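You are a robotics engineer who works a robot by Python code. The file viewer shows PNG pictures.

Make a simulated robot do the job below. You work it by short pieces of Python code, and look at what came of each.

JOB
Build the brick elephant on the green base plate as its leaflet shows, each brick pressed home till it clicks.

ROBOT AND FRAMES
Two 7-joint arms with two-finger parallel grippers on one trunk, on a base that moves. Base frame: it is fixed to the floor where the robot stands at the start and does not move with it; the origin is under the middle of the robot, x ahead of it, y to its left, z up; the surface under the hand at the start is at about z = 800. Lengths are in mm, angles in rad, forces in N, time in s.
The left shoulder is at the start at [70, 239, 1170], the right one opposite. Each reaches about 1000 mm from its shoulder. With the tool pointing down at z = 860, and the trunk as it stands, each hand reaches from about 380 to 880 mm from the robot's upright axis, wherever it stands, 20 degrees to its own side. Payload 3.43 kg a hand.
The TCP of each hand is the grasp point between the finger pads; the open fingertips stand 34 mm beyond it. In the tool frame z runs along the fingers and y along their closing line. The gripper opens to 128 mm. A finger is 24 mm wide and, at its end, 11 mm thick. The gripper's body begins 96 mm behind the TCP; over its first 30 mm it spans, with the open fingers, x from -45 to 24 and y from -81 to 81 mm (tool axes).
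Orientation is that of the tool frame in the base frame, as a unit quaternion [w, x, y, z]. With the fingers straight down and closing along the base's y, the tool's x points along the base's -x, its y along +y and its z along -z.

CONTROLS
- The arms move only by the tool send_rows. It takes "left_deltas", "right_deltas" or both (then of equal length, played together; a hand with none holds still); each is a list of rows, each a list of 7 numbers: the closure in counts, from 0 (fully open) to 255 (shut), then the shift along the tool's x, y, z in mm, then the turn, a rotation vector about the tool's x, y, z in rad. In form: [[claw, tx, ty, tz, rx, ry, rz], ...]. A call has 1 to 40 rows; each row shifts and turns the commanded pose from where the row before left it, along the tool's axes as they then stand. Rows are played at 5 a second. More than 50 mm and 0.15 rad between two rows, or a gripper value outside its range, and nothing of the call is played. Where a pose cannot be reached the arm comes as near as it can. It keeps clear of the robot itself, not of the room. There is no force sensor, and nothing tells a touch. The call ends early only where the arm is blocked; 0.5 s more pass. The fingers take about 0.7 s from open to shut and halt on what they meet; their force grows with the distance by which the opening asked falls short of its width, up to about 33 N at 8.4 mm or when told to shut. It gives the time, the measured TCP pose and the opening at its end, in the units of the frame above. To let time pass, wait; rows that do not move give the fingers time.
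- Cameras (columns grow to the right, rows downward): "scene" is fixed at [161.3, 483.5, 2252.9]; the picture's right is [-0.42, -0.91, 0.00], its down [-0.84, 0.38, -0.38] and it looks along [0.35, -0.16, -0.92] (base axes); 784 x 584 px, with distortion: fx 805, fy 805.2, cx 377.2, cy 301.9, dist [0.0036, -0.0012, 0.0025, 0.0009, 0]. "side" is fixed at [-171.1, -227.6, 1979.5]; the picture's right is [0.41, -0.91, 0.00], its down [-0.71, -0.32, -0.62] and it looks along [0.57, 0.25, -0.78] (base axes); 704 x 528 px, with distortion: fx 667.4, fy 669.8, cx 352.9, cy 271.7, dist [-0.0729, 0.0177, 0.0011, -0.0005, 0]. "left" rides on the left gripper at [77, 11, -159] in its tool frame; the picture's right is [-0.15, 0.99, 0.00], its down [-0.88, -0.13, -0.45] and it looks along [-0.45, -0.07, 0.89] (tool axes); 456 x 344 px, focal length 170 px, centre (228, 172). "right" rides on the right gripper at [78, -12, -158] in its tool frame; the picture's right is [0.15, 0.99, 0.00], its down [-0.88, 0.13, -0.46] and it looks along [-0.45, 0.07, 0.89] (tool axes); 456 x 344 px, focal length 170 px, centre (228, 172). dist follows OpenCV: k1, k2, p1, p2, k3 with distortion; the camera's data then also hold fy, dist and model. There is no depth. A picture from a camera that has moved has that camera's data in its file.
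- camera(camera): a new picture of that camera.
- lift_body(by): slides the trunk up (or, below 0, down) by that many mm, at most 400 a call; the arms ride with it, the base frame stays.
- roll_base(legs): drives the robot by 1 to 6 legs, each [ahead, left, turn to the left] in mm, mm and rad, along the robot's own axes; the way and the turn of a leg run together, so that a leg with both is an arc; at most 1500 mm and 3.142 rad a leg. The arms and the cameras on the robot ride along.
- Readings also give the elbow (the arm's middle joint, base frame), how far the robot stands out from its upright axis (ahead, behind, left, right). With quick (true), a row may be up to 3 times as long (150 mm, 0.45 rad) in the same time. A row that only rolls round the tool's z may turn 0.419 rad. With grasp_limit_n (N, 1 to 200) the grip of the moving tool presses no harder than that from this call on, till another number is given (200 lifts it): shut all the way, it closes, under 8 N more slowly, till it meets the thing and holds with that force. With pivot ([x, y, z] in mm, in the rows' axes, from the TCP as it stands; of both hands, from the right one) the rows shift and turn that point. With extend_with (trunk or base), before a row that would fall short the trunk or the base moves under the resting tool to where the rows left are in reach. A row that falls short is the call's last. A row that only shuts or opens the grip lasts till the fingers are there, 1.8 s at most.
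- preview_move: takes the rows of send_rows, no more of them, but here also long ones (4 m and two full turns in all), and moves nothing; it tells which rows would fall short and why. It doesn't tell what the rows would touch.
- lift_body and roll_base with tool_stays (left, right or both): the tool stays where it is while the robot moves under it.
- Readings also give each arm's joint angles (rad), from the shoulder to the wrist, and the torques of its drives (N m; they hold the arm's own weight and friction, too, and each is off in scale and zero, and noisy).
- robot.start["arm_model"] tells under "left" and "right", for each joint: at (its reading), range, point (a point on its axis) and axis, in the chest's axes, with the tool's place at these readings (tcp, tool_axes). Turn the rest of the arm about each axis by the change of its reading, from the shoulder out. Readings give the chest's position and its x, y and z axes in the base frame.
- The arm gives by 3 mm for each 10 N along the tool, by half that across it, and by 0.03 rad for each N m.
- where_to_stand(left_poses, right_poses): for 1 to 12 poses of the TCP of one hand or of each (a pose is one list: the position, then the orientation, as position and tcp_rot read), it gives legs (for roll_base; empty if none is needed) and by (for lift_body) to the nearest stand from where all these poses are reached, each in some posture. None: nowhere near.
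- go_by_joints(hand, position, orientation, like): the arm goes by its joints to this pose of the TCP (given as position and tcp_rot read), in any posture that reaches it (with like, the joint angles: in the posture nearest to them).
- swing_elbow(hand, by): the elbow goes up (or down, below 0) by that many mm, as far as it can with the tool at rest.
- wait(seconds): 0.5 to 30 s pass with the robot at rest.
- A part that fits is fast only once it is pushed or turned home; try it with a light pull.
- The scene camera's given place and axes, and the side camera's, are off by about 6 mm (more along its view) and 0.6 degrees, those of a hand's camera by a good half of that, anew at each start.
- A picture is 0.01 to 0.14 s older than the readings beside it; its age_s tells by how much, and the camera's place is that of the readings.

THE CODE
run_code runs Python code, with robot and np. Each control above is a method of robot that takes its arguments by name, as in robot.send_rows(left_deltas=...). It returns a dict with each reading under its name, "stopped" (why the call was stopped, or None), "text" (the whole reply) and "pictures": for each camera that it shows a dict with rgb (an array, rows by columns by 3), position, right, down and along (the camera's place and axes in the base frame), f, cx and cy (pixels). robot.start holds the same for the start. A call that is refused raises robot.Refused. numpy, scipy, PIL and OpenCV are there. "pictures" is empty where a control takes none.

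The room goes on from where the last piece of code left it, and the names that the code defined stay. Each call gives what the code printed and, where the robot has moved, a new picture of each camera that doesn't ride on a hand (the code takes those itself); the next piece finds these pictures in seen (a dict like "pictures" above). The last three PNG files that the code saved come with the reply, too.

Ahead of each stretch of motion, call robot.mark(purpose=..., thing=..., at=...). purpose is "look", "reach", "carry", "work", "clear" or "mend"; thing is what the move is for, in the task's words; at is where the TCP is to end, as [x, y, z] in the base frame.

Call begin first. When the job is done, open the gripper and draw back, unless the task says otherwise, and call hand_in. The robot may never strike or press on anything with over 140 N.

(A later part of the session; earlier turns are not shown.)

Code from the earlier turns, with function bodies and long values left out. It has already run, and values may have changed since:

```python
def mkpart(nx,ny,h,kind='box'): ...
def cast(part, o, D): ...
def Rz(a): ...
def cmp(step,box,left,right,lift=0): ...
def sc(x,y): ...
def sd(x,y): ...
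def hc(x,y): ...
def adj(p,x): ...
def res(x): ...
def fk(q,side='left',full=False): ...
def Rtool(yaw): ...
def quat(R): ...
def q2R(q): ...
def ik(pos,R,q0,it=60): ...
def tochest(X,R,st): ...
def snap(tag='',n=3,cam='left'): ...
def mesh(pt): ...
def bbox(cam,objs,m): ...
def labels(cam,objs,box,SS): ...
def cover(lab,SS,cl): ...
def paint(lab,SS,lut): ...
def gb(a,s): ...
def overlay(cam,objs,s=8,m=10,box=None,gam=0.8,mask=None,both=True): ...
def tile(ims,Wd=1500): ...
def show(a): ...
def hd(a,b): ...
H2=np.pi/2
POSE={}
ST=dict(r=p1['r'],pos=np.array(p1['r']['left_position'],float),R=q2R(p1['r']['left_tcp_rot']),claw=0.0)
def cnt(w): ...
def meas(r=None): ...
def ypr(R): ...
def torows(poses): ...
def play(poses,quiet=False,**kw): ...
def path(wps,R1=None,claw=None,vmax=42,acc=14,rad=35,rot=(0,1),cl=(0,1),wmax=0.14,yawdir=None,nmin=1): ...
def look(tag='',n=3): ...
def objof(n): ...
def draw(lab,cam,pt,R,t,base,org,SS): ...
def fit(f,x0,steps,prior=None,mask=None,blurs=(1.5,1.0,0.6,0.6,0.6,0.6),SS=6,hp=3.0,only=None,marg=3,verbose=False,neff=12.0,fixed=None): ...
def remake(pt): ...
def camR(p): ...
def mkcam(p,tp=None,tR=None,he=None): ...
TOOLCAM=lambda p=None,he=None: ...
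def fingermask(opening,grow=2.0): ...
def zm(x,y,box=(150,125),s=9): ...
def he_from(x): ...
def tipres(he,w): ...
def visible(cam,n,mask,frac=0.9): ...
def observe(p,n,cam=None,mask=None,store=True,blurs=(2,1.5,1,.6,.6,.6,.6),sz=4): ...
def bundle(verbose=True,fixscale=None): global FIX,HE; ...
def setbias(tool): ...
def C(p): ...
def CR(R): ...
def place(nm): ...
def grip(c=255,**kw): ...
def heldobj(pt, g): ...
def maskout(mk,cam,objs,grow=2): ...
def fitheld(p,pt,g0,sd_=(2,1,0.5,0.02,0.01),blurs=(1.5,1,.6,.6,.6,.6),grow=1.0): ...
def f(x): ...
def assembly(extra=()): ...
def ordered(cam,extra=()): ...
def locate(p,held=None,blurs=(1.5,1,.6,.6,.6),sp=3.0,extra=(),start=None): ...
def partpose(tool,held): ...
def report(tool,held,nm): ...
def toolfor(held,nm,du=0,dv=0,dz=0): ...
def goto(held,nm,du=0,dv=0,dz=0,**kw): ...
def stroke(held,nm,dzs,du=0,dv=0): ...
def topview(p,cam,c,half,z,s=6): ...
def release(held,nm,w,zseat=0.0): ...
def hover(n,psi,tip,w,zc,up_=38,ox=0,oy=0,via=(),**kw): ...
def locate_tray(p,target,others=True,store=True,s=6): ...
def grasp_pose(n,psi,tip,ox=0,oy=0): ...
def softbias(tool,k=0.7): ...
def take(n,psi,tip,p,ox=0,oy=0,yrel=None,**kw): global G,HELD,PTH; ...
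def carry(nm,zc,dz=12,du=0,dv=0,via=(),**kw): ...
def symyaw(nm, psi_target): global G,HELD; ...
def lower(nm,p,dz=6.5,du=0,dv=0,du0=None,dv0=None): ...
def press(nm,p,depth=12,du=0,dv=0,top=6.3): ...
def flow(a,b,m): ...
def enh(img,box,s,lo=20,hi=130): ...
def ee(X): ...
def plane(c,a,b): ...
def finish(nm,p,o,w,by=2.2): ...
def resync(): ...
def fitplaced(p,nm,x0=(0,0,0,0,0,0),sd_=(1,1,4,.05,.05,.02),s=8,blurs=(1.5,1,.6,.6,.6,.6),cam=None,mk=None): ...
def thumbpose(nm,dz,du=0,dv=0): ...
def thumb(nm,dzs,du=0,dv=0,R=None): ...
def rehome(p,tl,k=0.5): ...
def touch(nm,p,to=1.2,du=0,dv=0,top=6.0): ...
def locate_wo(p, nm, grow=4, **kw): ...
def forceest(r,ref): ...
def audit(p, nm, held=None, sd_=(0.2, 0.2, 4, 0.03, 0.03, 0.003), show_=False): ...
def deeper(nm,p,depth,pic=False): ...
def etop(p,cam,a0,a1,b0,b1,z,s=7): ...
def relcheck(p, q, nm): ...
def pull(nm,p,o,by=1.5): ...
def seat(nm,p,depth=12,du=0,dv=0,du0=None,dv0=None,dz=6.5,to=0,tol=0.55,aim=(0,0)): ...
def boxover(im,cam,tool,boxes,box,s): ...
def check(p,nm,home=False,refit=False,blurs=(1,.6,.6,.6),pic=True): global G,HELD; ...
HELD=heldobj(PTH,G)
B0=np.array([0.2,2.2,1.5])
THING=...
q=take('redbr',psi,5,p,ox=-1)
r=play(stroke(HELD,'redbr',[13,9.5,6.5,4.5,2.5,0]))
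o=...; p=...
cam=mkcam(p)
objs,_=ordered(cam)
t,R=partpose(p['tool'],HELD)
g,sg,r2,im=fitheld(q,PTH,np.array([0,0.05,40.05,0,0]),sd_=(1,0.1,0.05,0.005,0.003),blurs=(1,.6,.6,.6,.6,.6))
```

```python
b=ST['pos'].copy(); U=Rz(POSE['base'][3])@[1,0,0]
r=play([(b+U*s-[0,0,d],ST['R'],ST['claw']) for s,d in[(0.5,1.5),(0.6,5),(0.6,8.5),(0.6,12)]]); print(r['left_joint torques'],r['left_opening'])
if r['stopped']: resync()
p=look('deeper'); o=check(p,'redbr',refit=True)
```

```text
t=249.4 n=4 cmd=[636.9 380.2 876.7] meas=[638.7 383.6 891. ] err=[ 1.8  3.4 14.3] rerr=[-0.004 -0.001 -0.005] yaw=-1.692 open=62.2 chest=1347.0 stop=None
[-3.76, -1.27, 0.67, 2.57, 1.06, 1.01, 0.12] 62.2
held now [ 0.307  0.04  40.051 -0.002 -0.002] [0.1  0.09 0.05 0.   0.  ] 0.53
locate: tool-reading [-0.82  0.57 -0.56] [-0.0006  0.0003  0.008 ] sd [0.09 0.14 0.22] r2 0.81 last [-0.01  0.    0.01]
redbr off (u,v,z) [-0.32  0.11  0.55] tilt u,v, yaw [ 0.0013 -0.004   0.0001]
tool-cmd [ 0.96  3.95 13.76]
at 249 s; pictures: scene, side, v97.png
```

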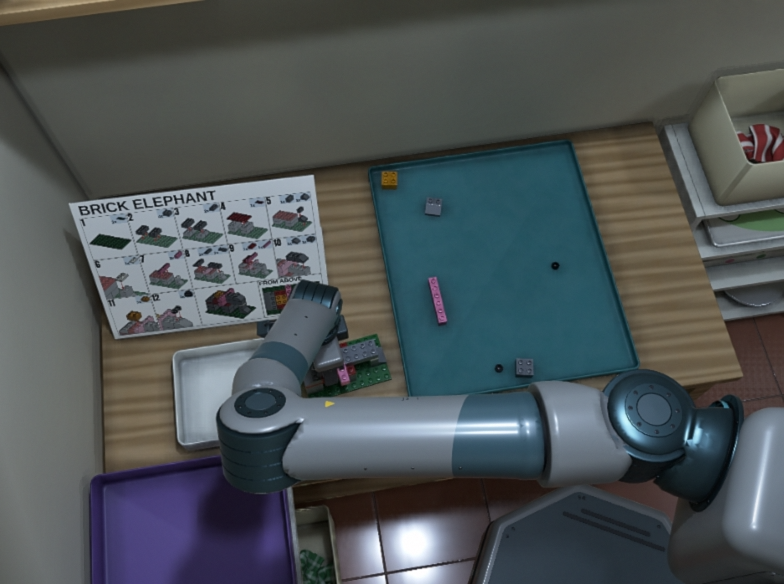

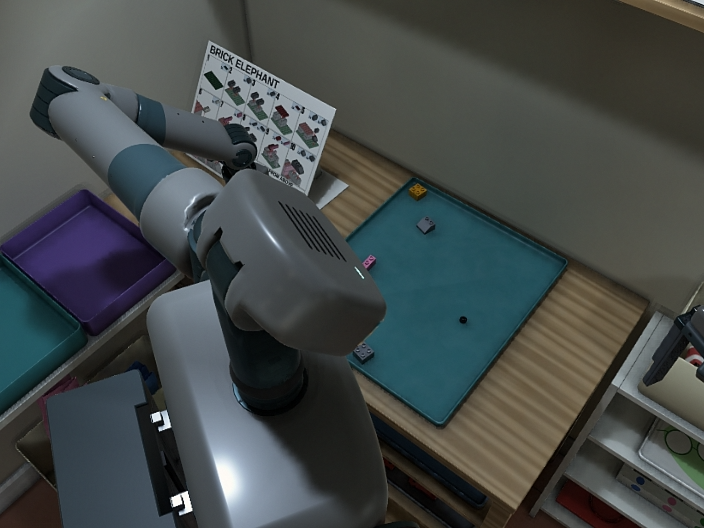

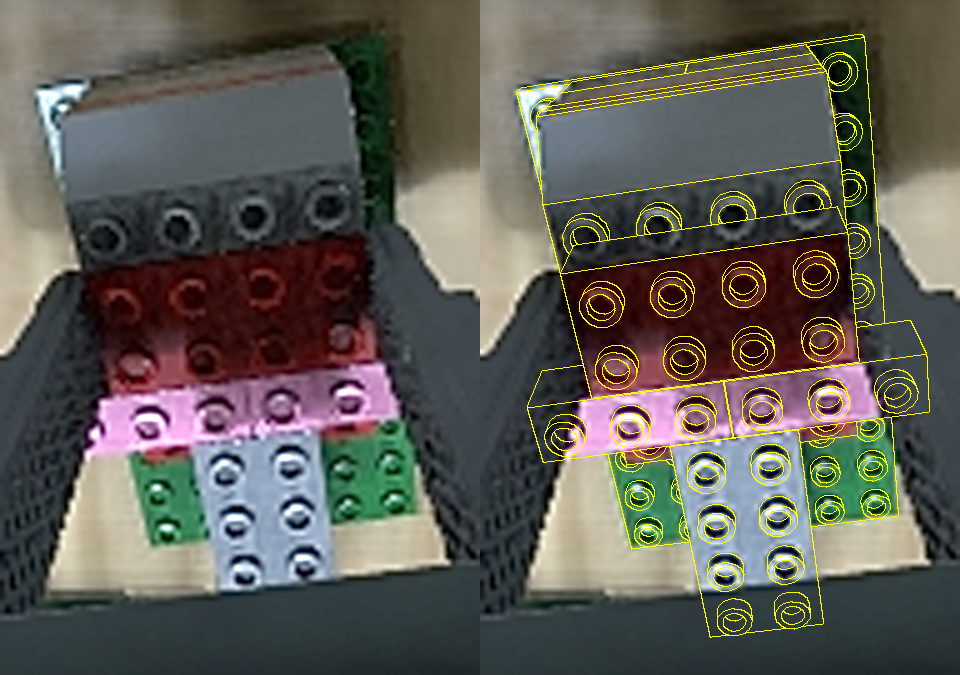

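```python
ok=finish('redbr',p,o,76); print(ok)
if ok:
    THING='pink 1x6 brick'; psi=POSE['p6'][3]+H2-2*np.pi; print(psi)
    p=hover('p6',psi,7.8,36,935,rot=(0.2,0.9))
    if p: locate_tray(p,'p6')
```

```text
t=250.7 n=3 cmd=[636.9 380.2 891.4] meas=[637.6 381.3 890.8] err=[ 0.7  1.1 -0.6] rerr=[-0.005 -0.001 -0.007] yaw=-1.694 open=62.2 chest=1347.9 stop=None
part against model after the pull: shift [0.   0.04 0.05] turn [0.0003 0.0002 0.0001]
hand rose -0.2 room moved px 2.15
t=251.6 n=3 cmd=[636.9 380.2 888.6] meas=[638.9 382.2 890.1] err=[2.  2.  1.5] rerr=[-0.006  0.001 -0.007] yaw=-1.694 open=76.4 chest=1344.8 stop=None
True
-0.2305391583909513
t=255.5 n=18 cmd=[681.7 129.9 882.1] meas=[682.6 132.  882.4] err=[0.9 2.1 0.3] rerr=[-0.    -0.    -0.004] yaw=-0.235 open=36.0 chest=1343.2 stop=None
g22a 0.9, p6 0.85, blkA 0.85, 
target resid [-0.203  0.066  0.608  0.002]
tool-reading [-0.46 -0.11  0.32] tool-cmd [0.46 2.03 0.58] p6 [681.9   132.06  803.853   4.482] HE [  75.78   13.95 -157.32]
at 256 s; pictures: scene, side, v98.png
```

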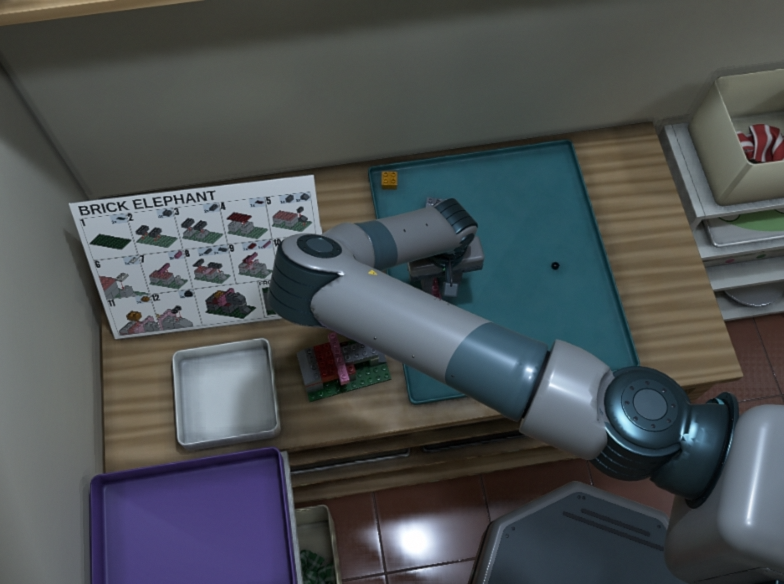

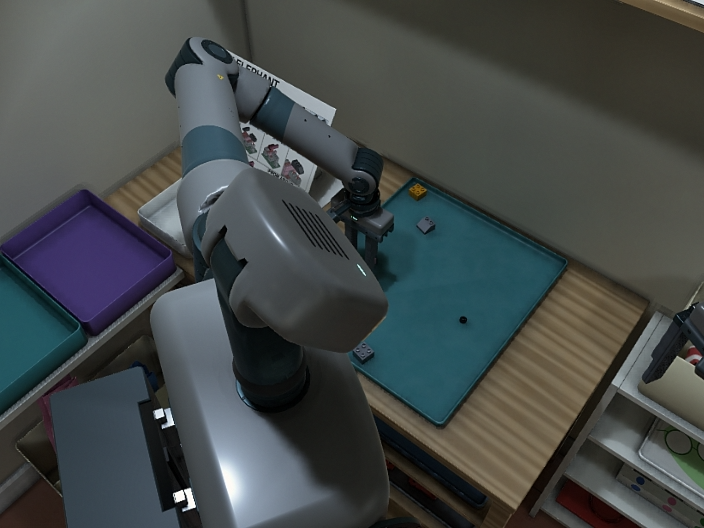

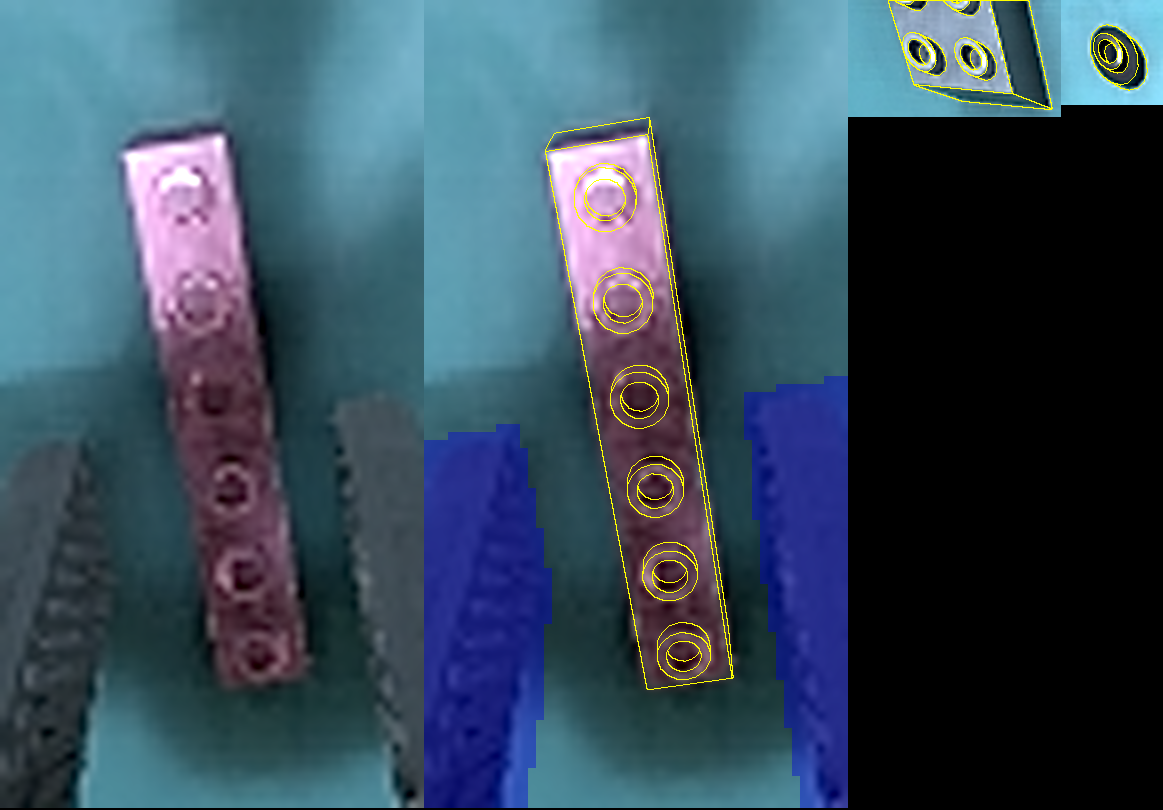

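```python
psi=POSE['p6'][3]+H2-2*np.pi
q=take('p6',psi,7.8,p); w=q['r']['left_opening']; print(w)
if 12<w<17:
    symyaw('ear6',-0.12); ST['b']=B0.copy()
    print(toolfor(HELD,'ear6')[0], ypr(toolfor(HELD,'ear6')[1]))
    p=carry('ear6',940,dz=13,lift=70)
    if p: o=check(p,'ear6',home=True,refit=True)
```

```text
t=256.9 n=5 cmd=[681.5 130.  844.8] meas=[680.9 131.1 845.2] err=[-0.6  1.1  0.4] rerr=[-0.     0.    -0.006] yaw=-0.235 open=36.0 chest=1343.2 stop=None
t=257.7 n=1 cmd=[681.5 130.  844.8] meas=[680.9 130.7 844.7] err=[-0.6  0.7 -0.1] rerr=[ 0.     0.002 -0.006] yaw=-0.235 open=14.4 chest=1343.2 stop=None
0 parts; tool-reading [0. 0. 0.] tool-target [-1.   -1.36 -0.95] [0.0002 0.002 ]
held [ 0.663  0.    40.847  4.712  0.   ] -> [ 0.043  0.101 40.851  4.715  0.   ] [0.15 0.09 0.05 0.   0.  ] 0.74
14.4
[634.93850193 359.50316472 909.89694954] (np.float64(-0.11782629530196426), array([-0.00004717, -0.00039844]))
t=260.4 n=11 cmd=[634.7 357.3 921.4] meas=[634.6 360.6 923.5] err=[-0.1  3.3  2.1] rerr=[ 0.002 -0.002 -0.002] yaw=-0.120 open=14.4 chest=1342.4 stop=None
held now [-0.056  0.067 40.854 -1.573  0.001] [0.18 0.09 0.05 0.   0.  ] 0.44
locate: tool-reading [-2.13  1.14 -0.21] [-0.0002 -0.0002  0.0216] sd [0.14 0.15 0.28] r2 0.7 last [ 0.03  0.01 -0.05]
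plate moved [ 2.08 -1.72] -0.0216
ear6 off (u,v,z) [-1.98 -2.76 13.39] tilt u,v, yaw [0.0008 0.002  0.0147]
tool-cmd [0.03 2.75 1.89]
at 260 s; pictures: scene, side, v99.png, v100.png
```

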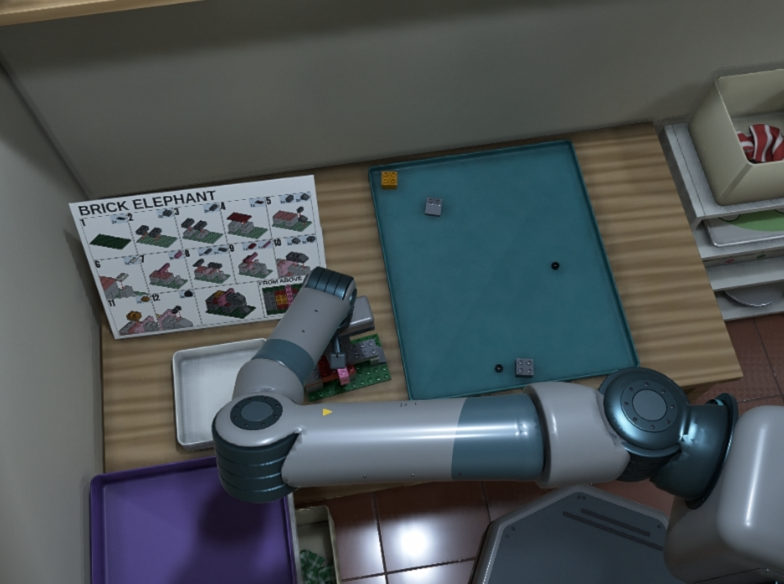

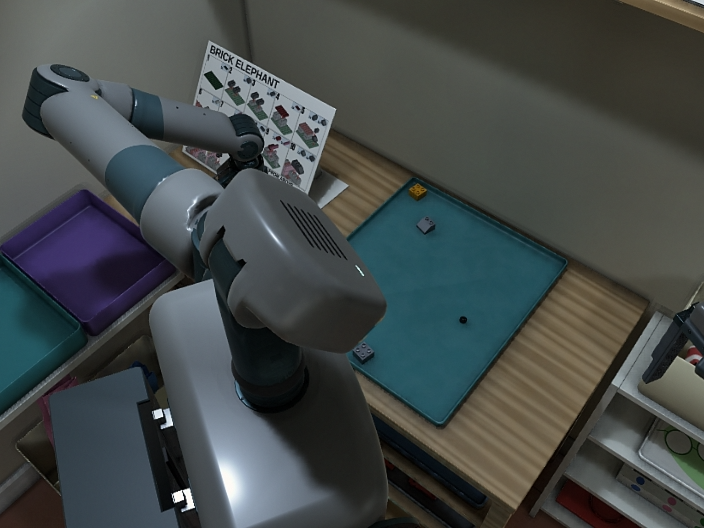

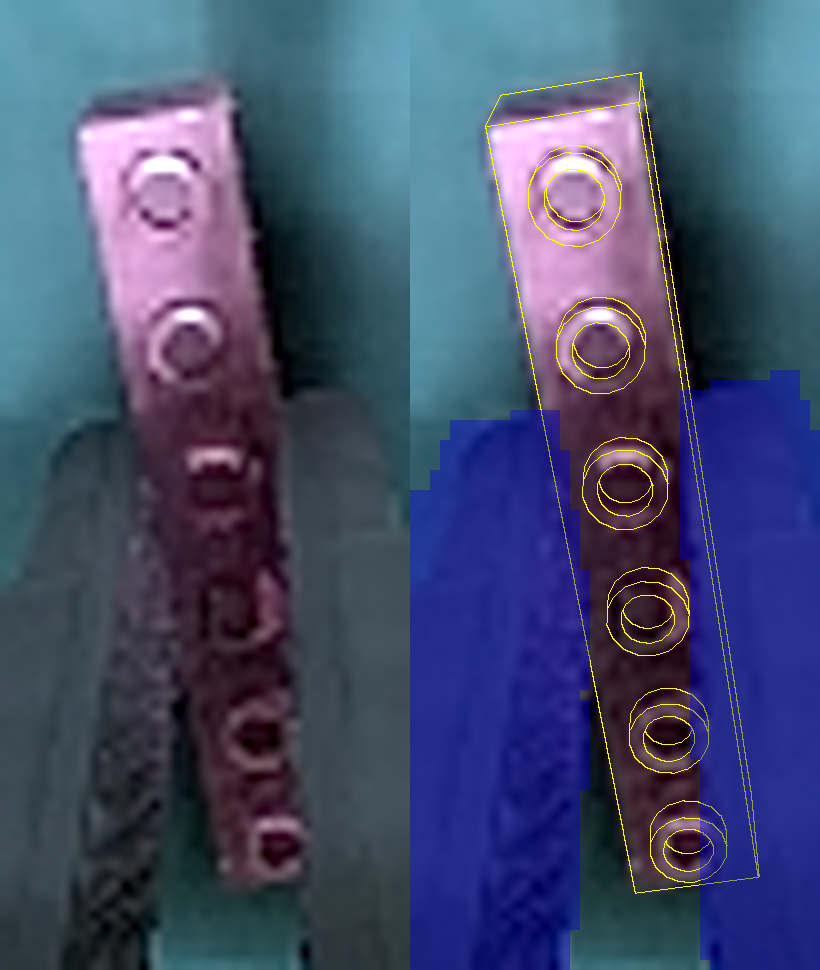

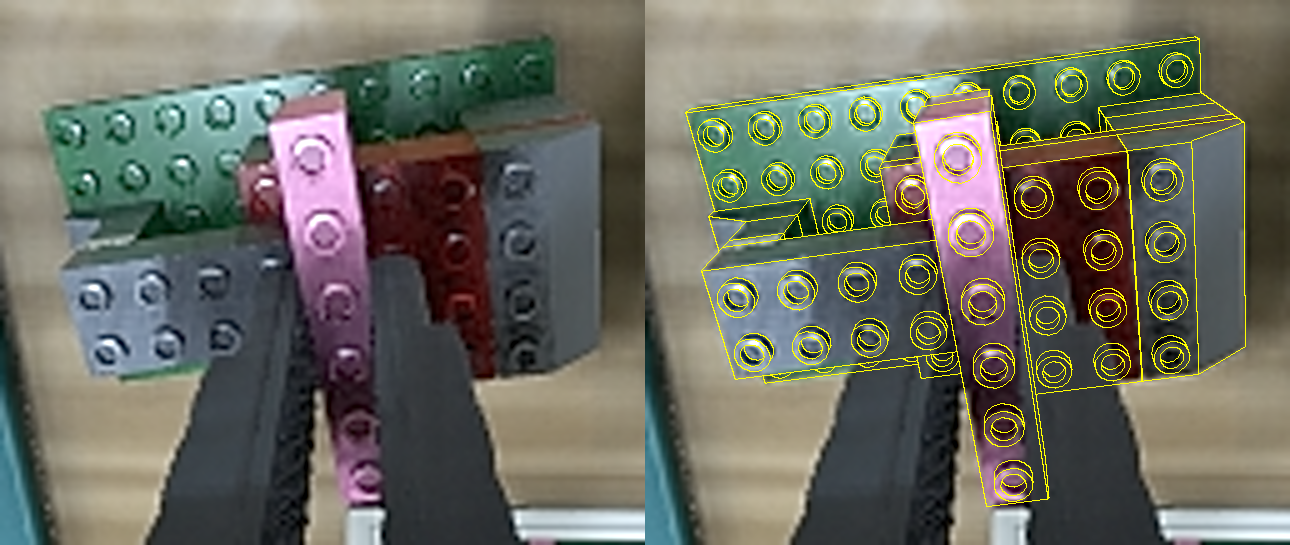

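```python
p,o,ok=seat('ear6',p,depth=12); print(ok)
```

```text
t=261.4 n=3 cmd=[637.2 355.1 914.5] meas=[638.5 357.6 916.2] err=[1.3 2.5 1.7] rerr=[ 0.003  0.003 -0.002] yaw=-0.136 open=14.4 chest=1342.4 stop=None
locate: tool-reading [ 0.24 -1.19 -0.34] [-0.0001 -0.0007  0.0016] sd [0.13 0.12 0.26] r2 0.7 last [-0.    0.02  0.01]
ear6 off (u,v,z) [1.08 1.53 5.96] tilt u,v, yaw [-0.0027  0.0018  0.0004]
tool-cmd [1.51 1.32 1.31]
t=262.8 n=5 cmd=[635.8 356.5 908.6] meas=[637.2 358.1 913.7] err=[1.4 1.6 5.1] rerr=[ 0.001  0.002 -0.002] yaw=-0.136 open=14.4 chest=1345.1 stop=None
[-3.24, 2.19, 5.1, -0.85, -0.1, 0.05, 0.14]
held now [-0.032  0.026 40.854 -1.575  0.002] [0.18 0.09 0.05 0.   0.  ] 0.44
locate: tool-reading [ 0.07 -0.03 -0.05] [-0.0001 -0.0005 -0.0034] sd [0.13 0.13 0.26] r2 0.71 last [ 0.   -0.01 -0.01]
ear6 off (u,v,z) [-0.24 -0.07  3.75] tilt u,v, yaw [-0.0015  0.     -0.0066]
tool-cmd [1.51 1.61 5.07]
t=263.8 n=4 cmd=[635.8 356.5 896.6] meas=[636.8 357.9 910.1] err=[ 1.   1.4 13.5] rerr=[ 0.004 -0.003 -0.002] yaw=-0.136 open=14.4 chest=1344.7 stop=None
[-4.9, -0.43, 0.33, 0.71, 0.83, 0.44, 0.14] 14.4
held now [-0.017  0.043 40.854 -1.577  0.003] [0.17 0.08 0.05 0.   0.  ] 0.46
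locate: tool-reading [ 0.27 -0.12  0.43] [-0.0005 -0.0001 -0.0025] sd [0.13 0.12 0.26] r2 0.71 last [-0.01 -0.    0.01]
ear6 off (u,v,z) [-0.1  -0.08  0.63] tilt u,v, yaw [ 0.0013  0.0038 -0.0078]
tool-cmd [ 1.31  1.32 13.94]
True
at 264 s; pictures: scene, side, v101.png
```

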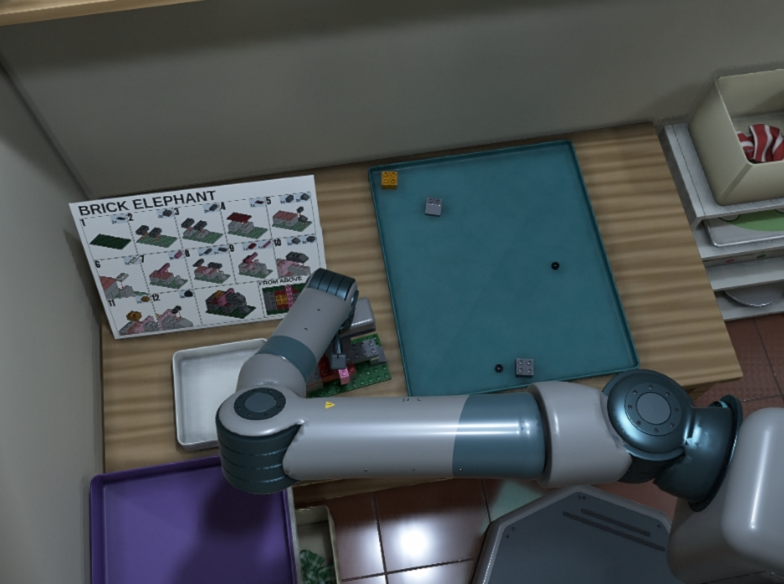

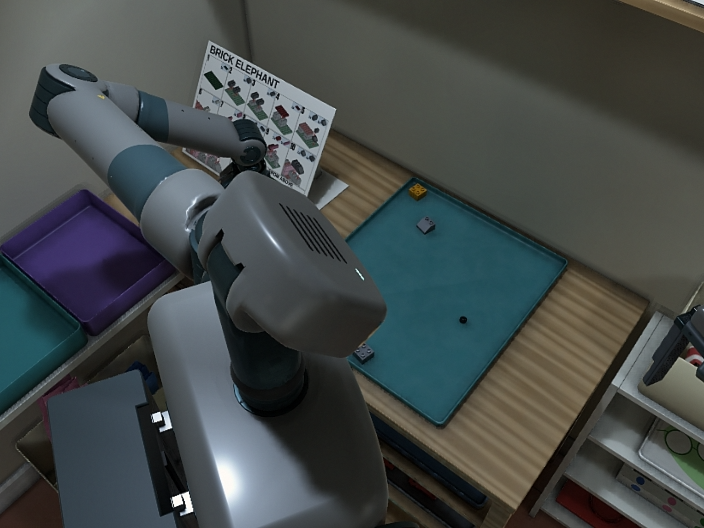

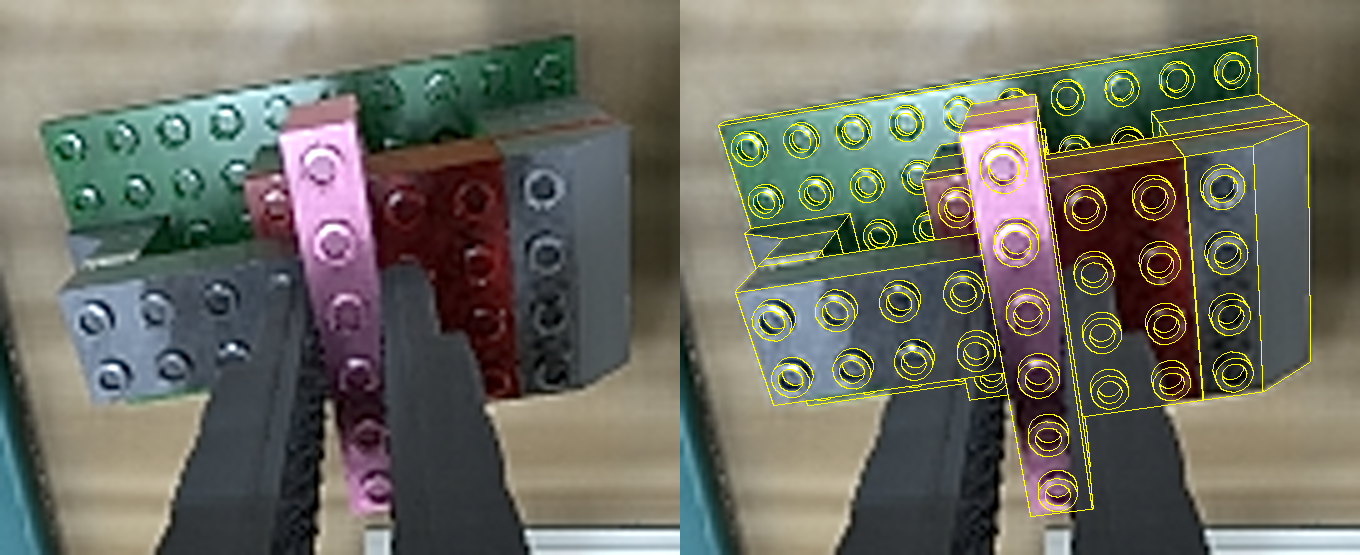

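```python
ok=finish('ear6',p,o,30,by=3.0); print(ok)
if ok:
    THING='grey 2x2 brick'; psi=POSE['g22a'][3]+H2; print(psi)
    p=hover('g22a',psi,5,42,955,rot=(0.2,0.9),via=[(560,200,950)])
    if p: locate_tray(p,'g22a')
```

```text
t=264.8 n=3 cmd=[635.8 356.5 912.2] meas=[637.8 358.6 911. ] err=[ 2.   2.1 -1.2] rerr=[ 0.001  0.004 -0.002] yaw=-0.136 open=14.4 chest=1344.4 stop=None
part against model after the pull: shift [ 0.1   0.02 -0.13] turn [-0.0008  0.0009  0.0003]
hand rose 0.9 room moved px 0.89
t=265.9 n=3 cmd=[635.8 356.5 908.6] meas=[636.  357.7 909.3] err=[0.2 1.2 0.7] rerr=[ 0.001  0.004 -0.002] yaw=-0.136 open=30.5 chest=1344.9 stop=None
True
-0.4600303498742324
left hand would fall short: row 10 (row 10: joint 4 at its end (1 is at the shoulder); short by 40.0 mm and 0.035 rad; another posture of the arm reaches the last pose; with extend_with the robot looks for a place from which the rows are in reach)
at 266 s; pictures: scene, side
```

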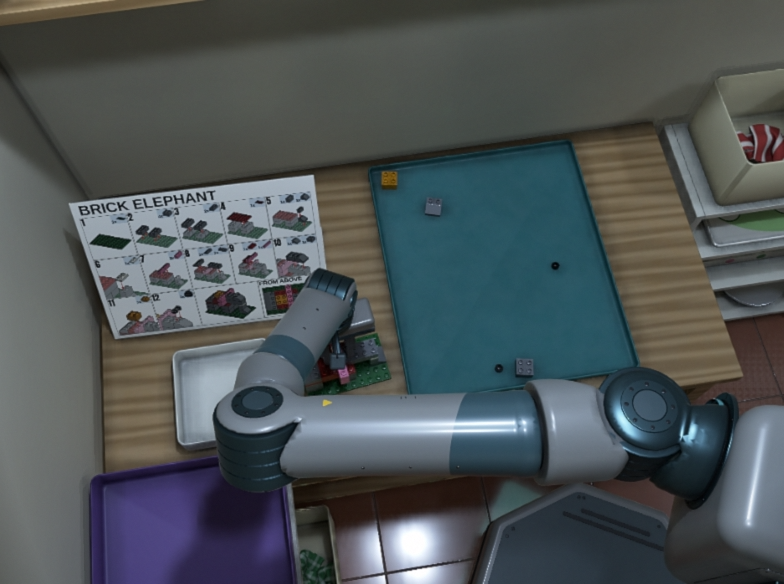

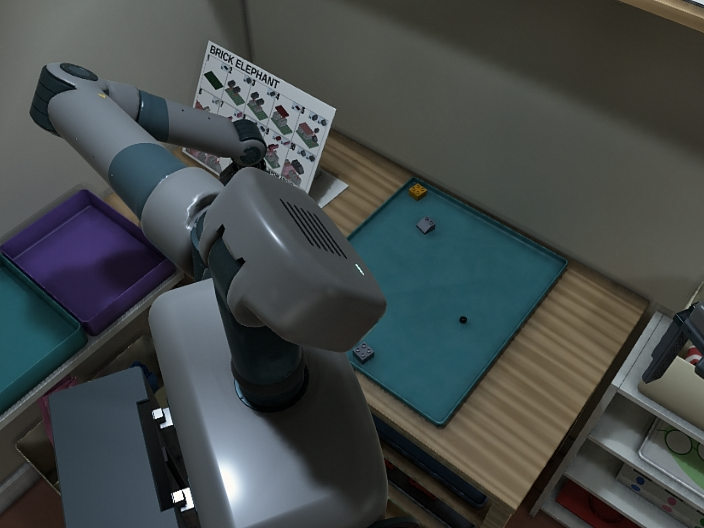

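```python
def hoverpath(n,psi,tip,w,wps,up_=38,ox=0,oy=0,**kw):
    g,R=grasp_pose(n,psi,tip,ox,oy); h=g+[0,0,up_]
    k=dict(rot=(0.15,0.9),cl=(0.2,0.6)); k.update(kw)
    return path([np.array(v,float) for v in wps]+[C(h)],CR(R),cnt(w),**k),g
for up_ in(38,30,24):
    ps,g=hoverpath('g22a',psi,5,42,[[*ST['pos'][:2],955],[610,220,945],[530,70,890]],up_=up_)
    print(up_,len(ps),robot.preview_move(left_deltas=torows(ps))['text'][:200])
print(np.round([a[0] for a in ps]))
```

```text
38 13 every row is in reach
30 13 every row is in reach
24 13 every row is in reach
[[636. 356. 915.]
 [636. 356. 936.]
 [631. 331. 953.]
 [623. 291. 950.]
 [616. 252. 947.]
 [605. 213. 941.]
 [588. 178. 930.]
 [570. 144. 917.]
 [551. 110. 905.]
 [532.  77. 891.]
 [511.  55. 878.]
 [497.  44. 868.]
 [492.  40. 865.]]
at 266 s; pictures: scene, side
```

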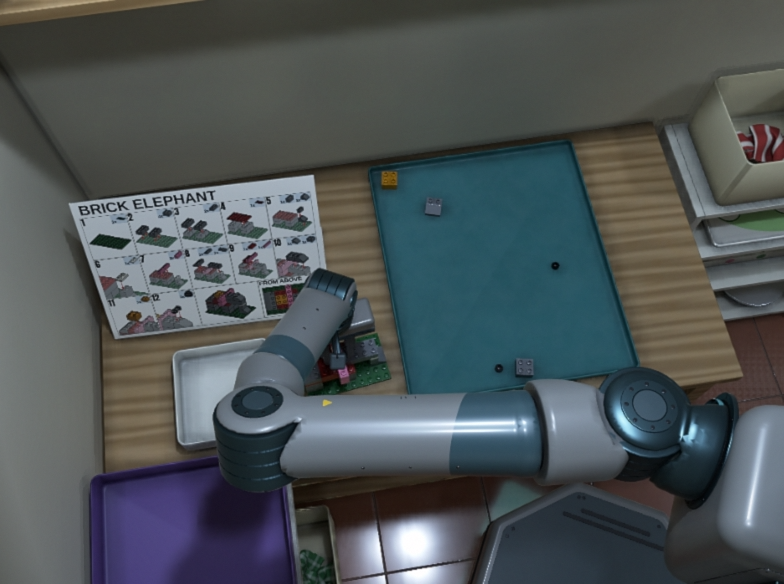

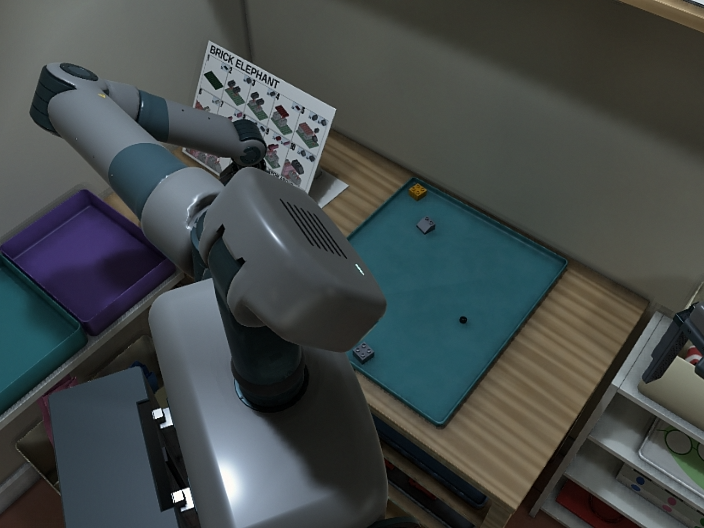

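```python
ps,g=hoverpath('g22a',psi,5,42,[[*ST['pos'][:2],968],[610,220,945],[530,70,892]],up_=35,rot=(0.2,0.9))
pv=robot.preview_move(left_deltas=torows(ps))['text']; print(pv[:200])
if 'every row' in pv:
    robot.mark(purpose='reach',thing=THING,at=g.tolist()); play(ps); p=look('hover g22a'); locate_tray(p,'g22a')
```

```text
every row is in reach
t=269.1 n=13 cmd=[491.8  40.  876.4] meas=[493.2  40.5 876.1] err=[ 1.4  0.5 -0.3] rerr=[-0.003  0.005  0.002] yaw=-0.458 open=42.3 chest=1344.4 stop=None
g22a 0.56, blkA 0.76, 
target resid [ 0.061 -0.012 -0.126  0.004]
tool-reading [0.77 0.37 0.28] tool-cmd [2.14 0.84 0.03] g22a [491.963  42.192 803.792  -2.031] HE [  75.77   13.95 -157.31]
at 269 s; pictures: scene, side, v102.png
```

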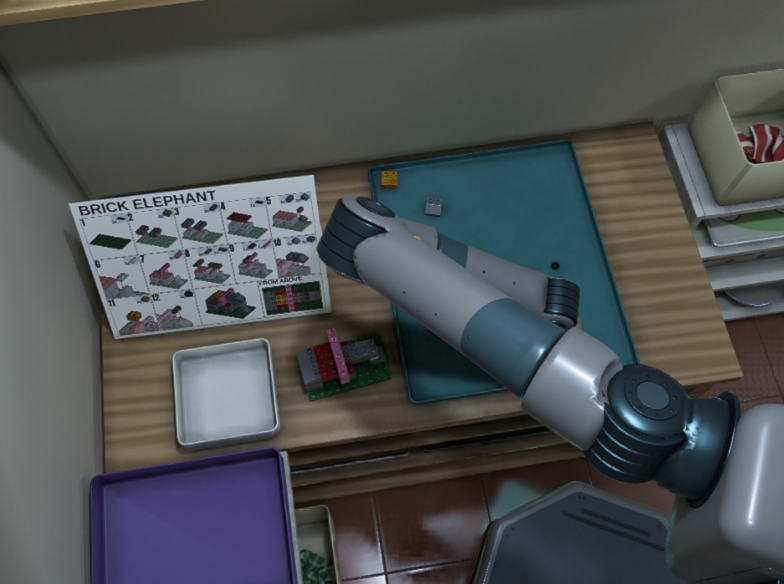

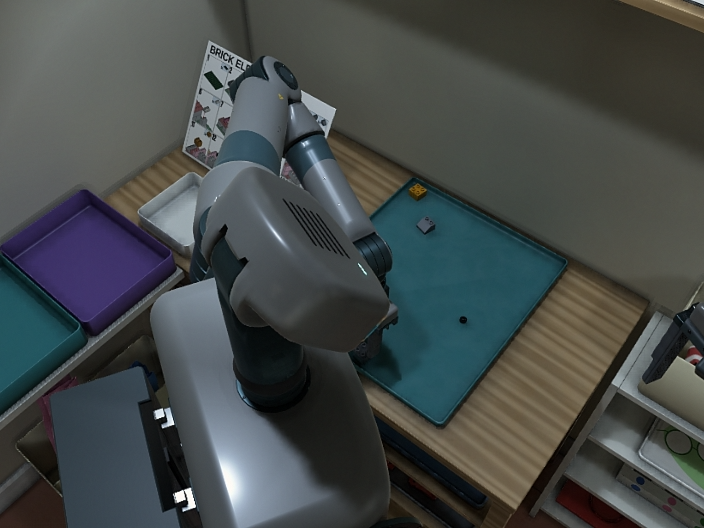

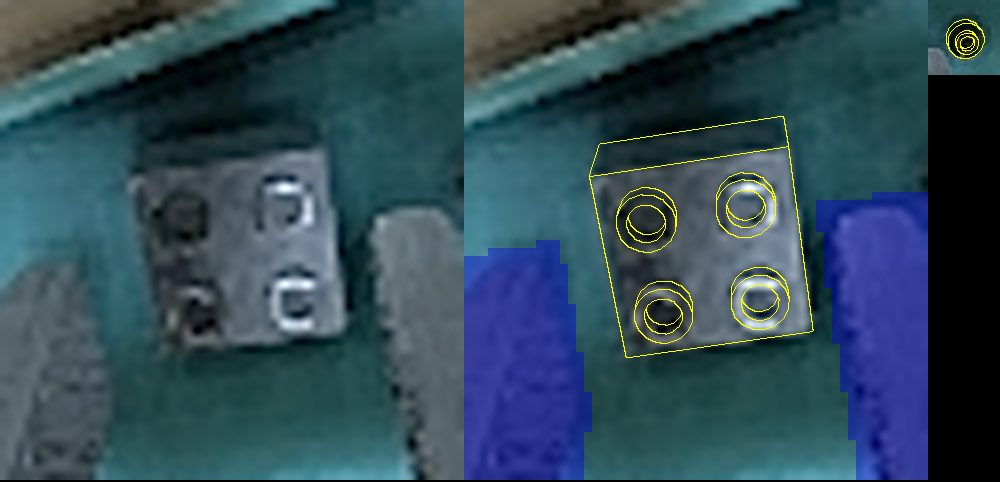

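```python
psi=POSE['g22a'][3]+H2
q=take('g22a',psi,5.5,p); w=q['r']['left_opening']; print(w)
if 28<w<33:
    symyaw('head1',-1.70); ST['b']=B0.copy()
    print(toolfor(HELD,'head1')[0], ypr(toolfor(HELD,'head1')[1]))
    p=carry('head1',942,dz=14,du=5,lift=38,via=[(540,80,897),(605,220,938)])
    if p: o=check(p,'head1',home=True,refit=True)
```

```text
t=270.6 n=5 cmd=[490.4  40.9 842.8] meas=[491.7  41.6 843.8] err=[1.3 0.7 1. ] rerr=[-0.003  0.008  0.003] yaw=-0.458 open=42.3 chest=1344.4 stop=None
t=271.5 n=1 cmd=[490.4  40.9 842.8] meas=[491.7  41.6 843.7] err=[1.3 0.7 0.9] rerr=[0.    0.005 0.003] yaw=-0.458 open=30.5 chest=1344.4 stop=None
0 parts; tool-reading [0. 0. 0.] tool-target [-0.26 -0.59  0.41] [0.0009 0.0039]
held [-0.027  0.    39.908 -1.571  0.   ] -> [-0.098  0.228 39.91  -1.568  0.   ] [0.21 0.22 0.05 0.01 0.  ] 0.39
30.5
[633.73622036 334.01558313 908.88194091] (np.float64(-1.7109766631306855), array([-0.00012255,  0.00001729]))
t=275.2 n=16 cmd=[632.9 326.9 921.4] meas=[632.7 328.5 921.1] err=[-0.2  1.6 -0.3] rerr=[ 0.003  0.003 -0.003] yaw=-1.714 open=30.5 chest=1347.3 stop=None
held now [-0.149  0.056 39.911  0.003  0.   ] [0.22 0.1  0.05 0.   0.  ] 0.26
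locate: tool-reading [ 0.67 -0.3  -0.14] [-0.     -0.0002 -0.0037] sd [0.16 0.11 0.32] r2 0.52 last [ 0.    0.01 -0.03]
plate moved [-0.57  0.59] 0.0037
head1 off (u,v,z) [ 5.64  0.15 12.08] tilt u,v, yaw [-0.0028  0.0029 -0.0064]
tool-cmd [ 0.02  1.92 -0.42]
at 275 s; pictures: scene, side, v103.png, v104.png
```

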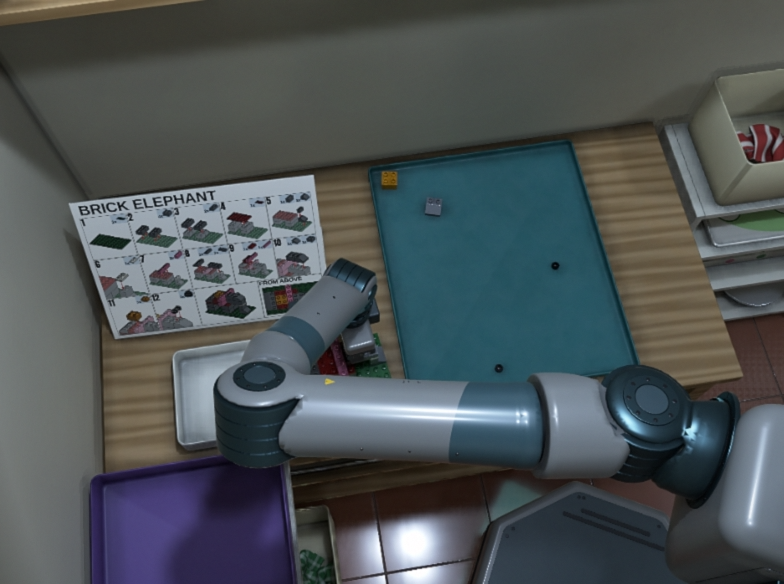

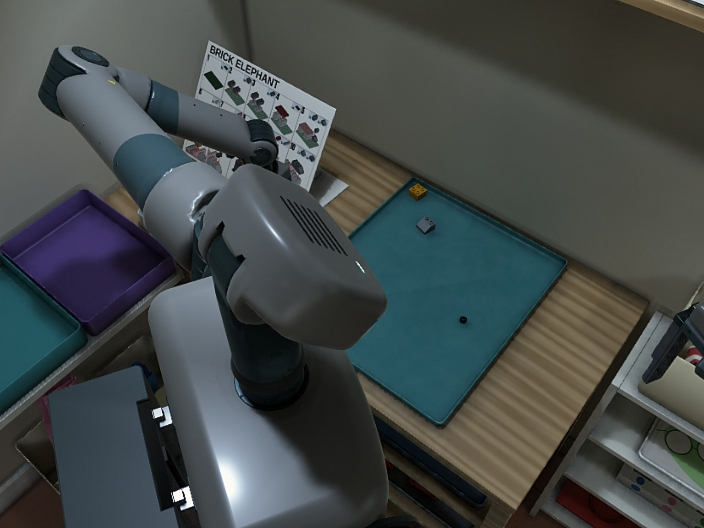

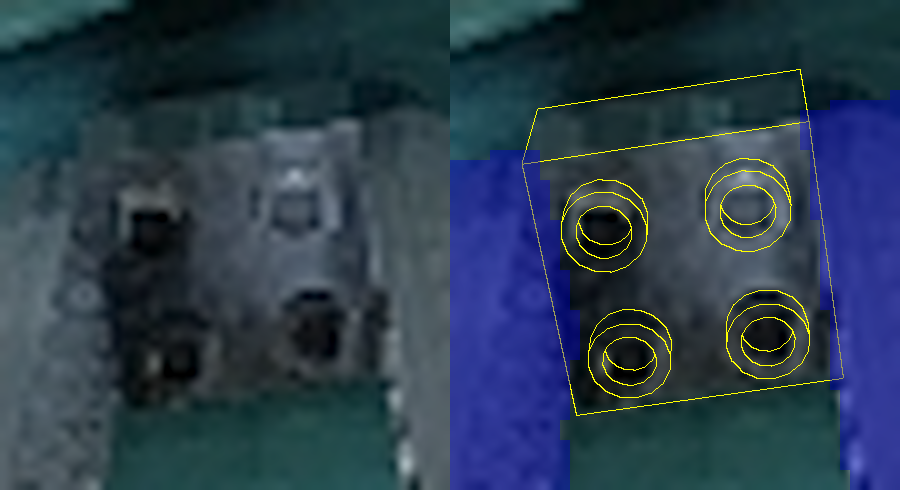

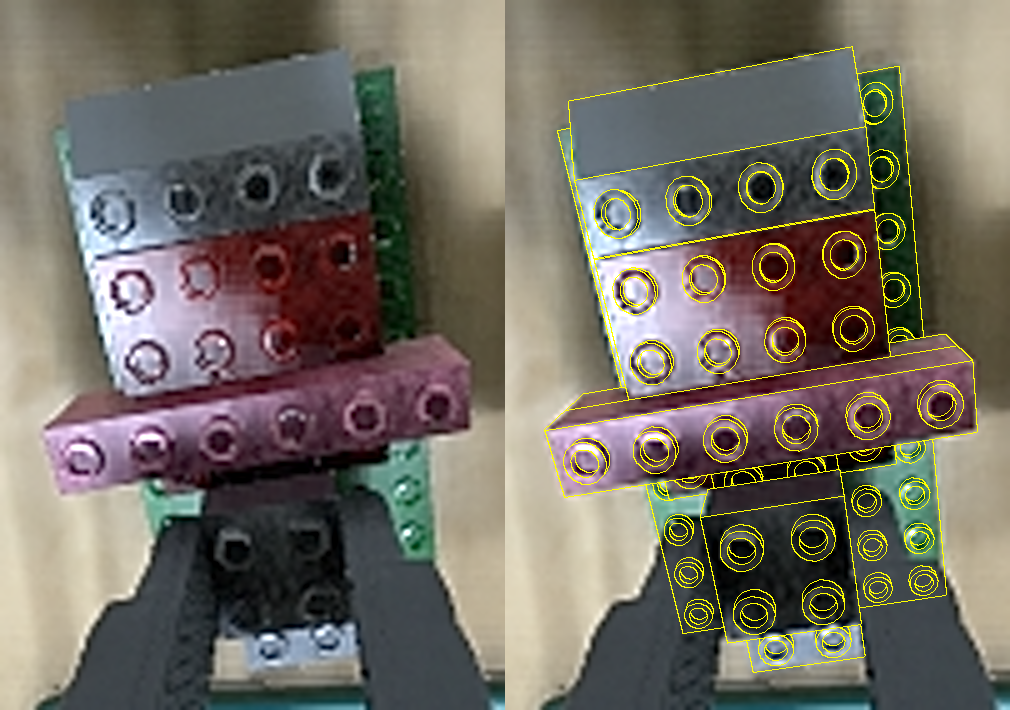

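```python
p,o,ok=seat('head1',p,depth=11,du=0.8,du0=2.5,dz=7); print(ok)
```

```text
t=276.2 n=3 cmd=[633.2 331.8 916.1] meas=[633.9 332.6 917.5] err=[0.7 0.8 1.4] rerr=[ 0.004  0.003 -0.008] yaw=-1.714 open=30.5 chest=1344.9 stop=None
locate: tool-reading [-0.27  0.79 -0.73] [-0.0002 -0.0001 -0.0009] sd [0.14 0.12 0.3 ] r2 0.51 last [-0.01  0.03 -0.  ]
head1 off (u,v,z) [0.98 0.28 7.89] tilt u,v, yaw [-0.0029  0.0028 -0.0073]
tool-cmd [0.39 1.6  0.66]
t=277.5 n=5 cmd=[633.  332.9 908.2] meas=[633.9 333.8 911.9] err=[0.9 0.9 3.7] rerr=[-0.002  0.004  0.001] yaw=-1.702 open=30.5 chest=1344.0 stop=None
[-1.99, 4.58, 5.39, 0.92, 0.26, 0.33, 0.14]
held now [-0.171  0.053 39.911  0.003  0.   ] [0.2  0.09 0.05 0.   0.  ] 0.29
locate: tool-reading [-0.23  0.98  0.08] [-0.0002  0.0003 -0.0018] sd [0.14 0.12 0.29] r2 0.5 last [ 0.02 -0.   -0.02]
head1 off (u,v,z) [-0.19  0.13  3.09] tilt u,v, yaw [-0.0029 -0.0032  0.0033]
tool-cmd [0.68 1.86 3.75]
t=278.6 n=4 cmd=[633.  332.9 897.2] meas=[634.3 334.5 910.3] err=[ 1.3  1.6 13.1] rerr=[ 0.004  0.003 -0.002] yaw=-1.705 open=30.5 chest=1344.9 stop=None
[-3.65, 0.52, 1.3, 1.21, 0.83, 0.9, 0.13] 30.5
held now [-0.256  0.058 39.911  0.004 -0.   ] [0.18 0.09 0.05 0.   0.  ] 0.34
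locate: tool-reading [-0.56  0.1  -0.78] [0.     0.0001 0.0018] sd [0.13 0.12 0.28] r2 0.51 last [-0.    0.   -0.01]
head1 off (u,v,z) [-0.34  0.22  0.64] tilt u,v, yaw [-0.0031  0.0026  0.0045]
tool-cmd [ 0.75  1.68 12.3 ]
True
at 279 s; pictures: scene, side, v105.png
```

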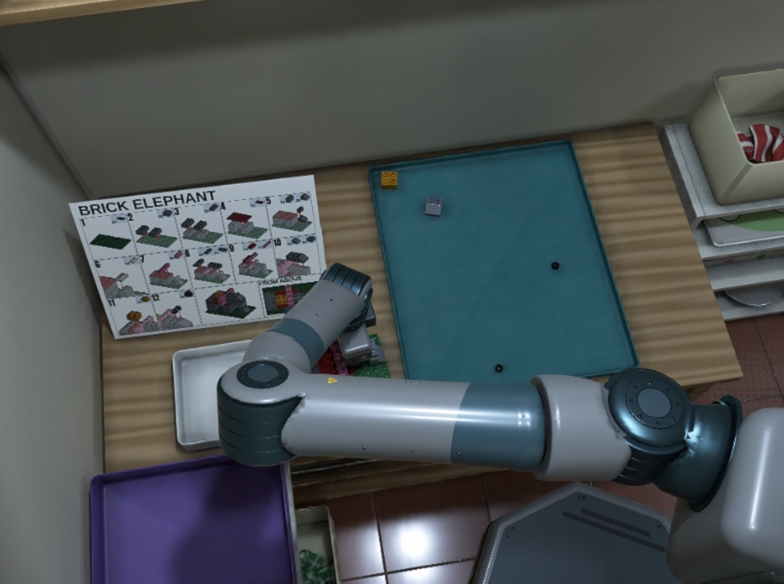

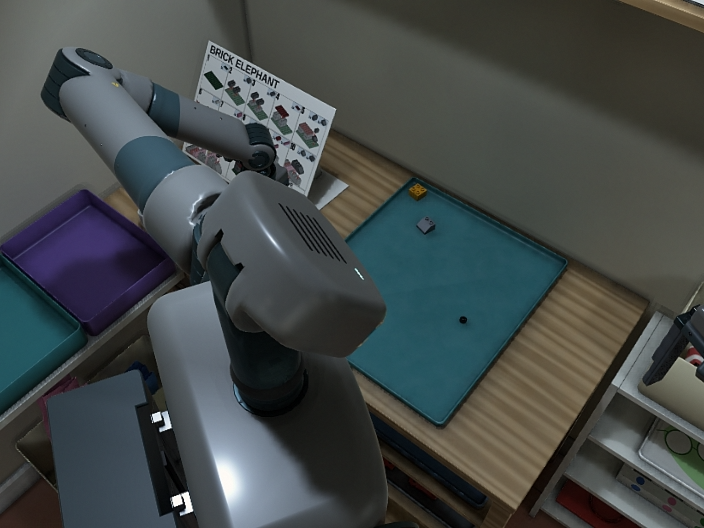

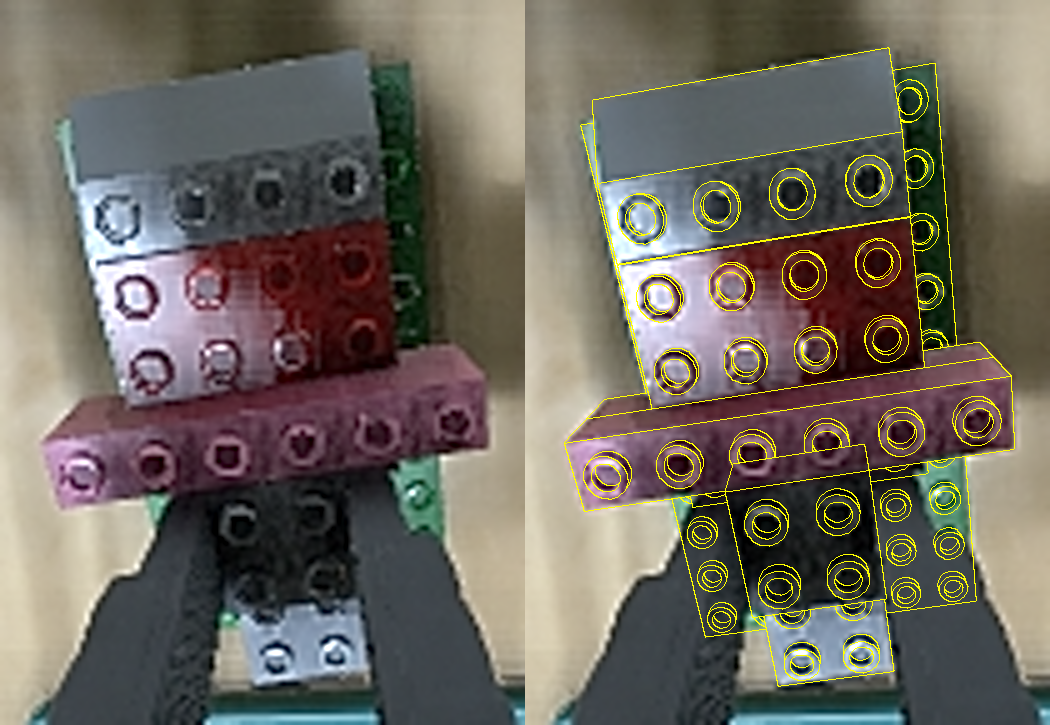

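```python
audit(p,'head1'); audit(p,'ear6',held=HELD); audit(p,'redbr',held=HELD)
```

```text
audit head1 [ 0.01  0.02 -1.26] [-0.008  0.021  0.   ] sd [0.192 0.187 0.744 0.012 0.017 0.003] cam [-0.01 -0.03 -0.34]
audit ear6 [-0.13  0.03 -1.81] [-0.005  0.015 -0.   ] sd [0.161 0.149 0.576 0.01  0.011 0.003] cam [ 0.01  0.02 -0.82]
audit redbr [0.22 0.06 2.55] [-0.003 -0.019  0.004] sd [0.156 0.143 0.488 0.009 0.009 0.002] cam [ 0.03 -0.04 -0.14]
at 279 s; pictures: none, as the robot has not moved
```

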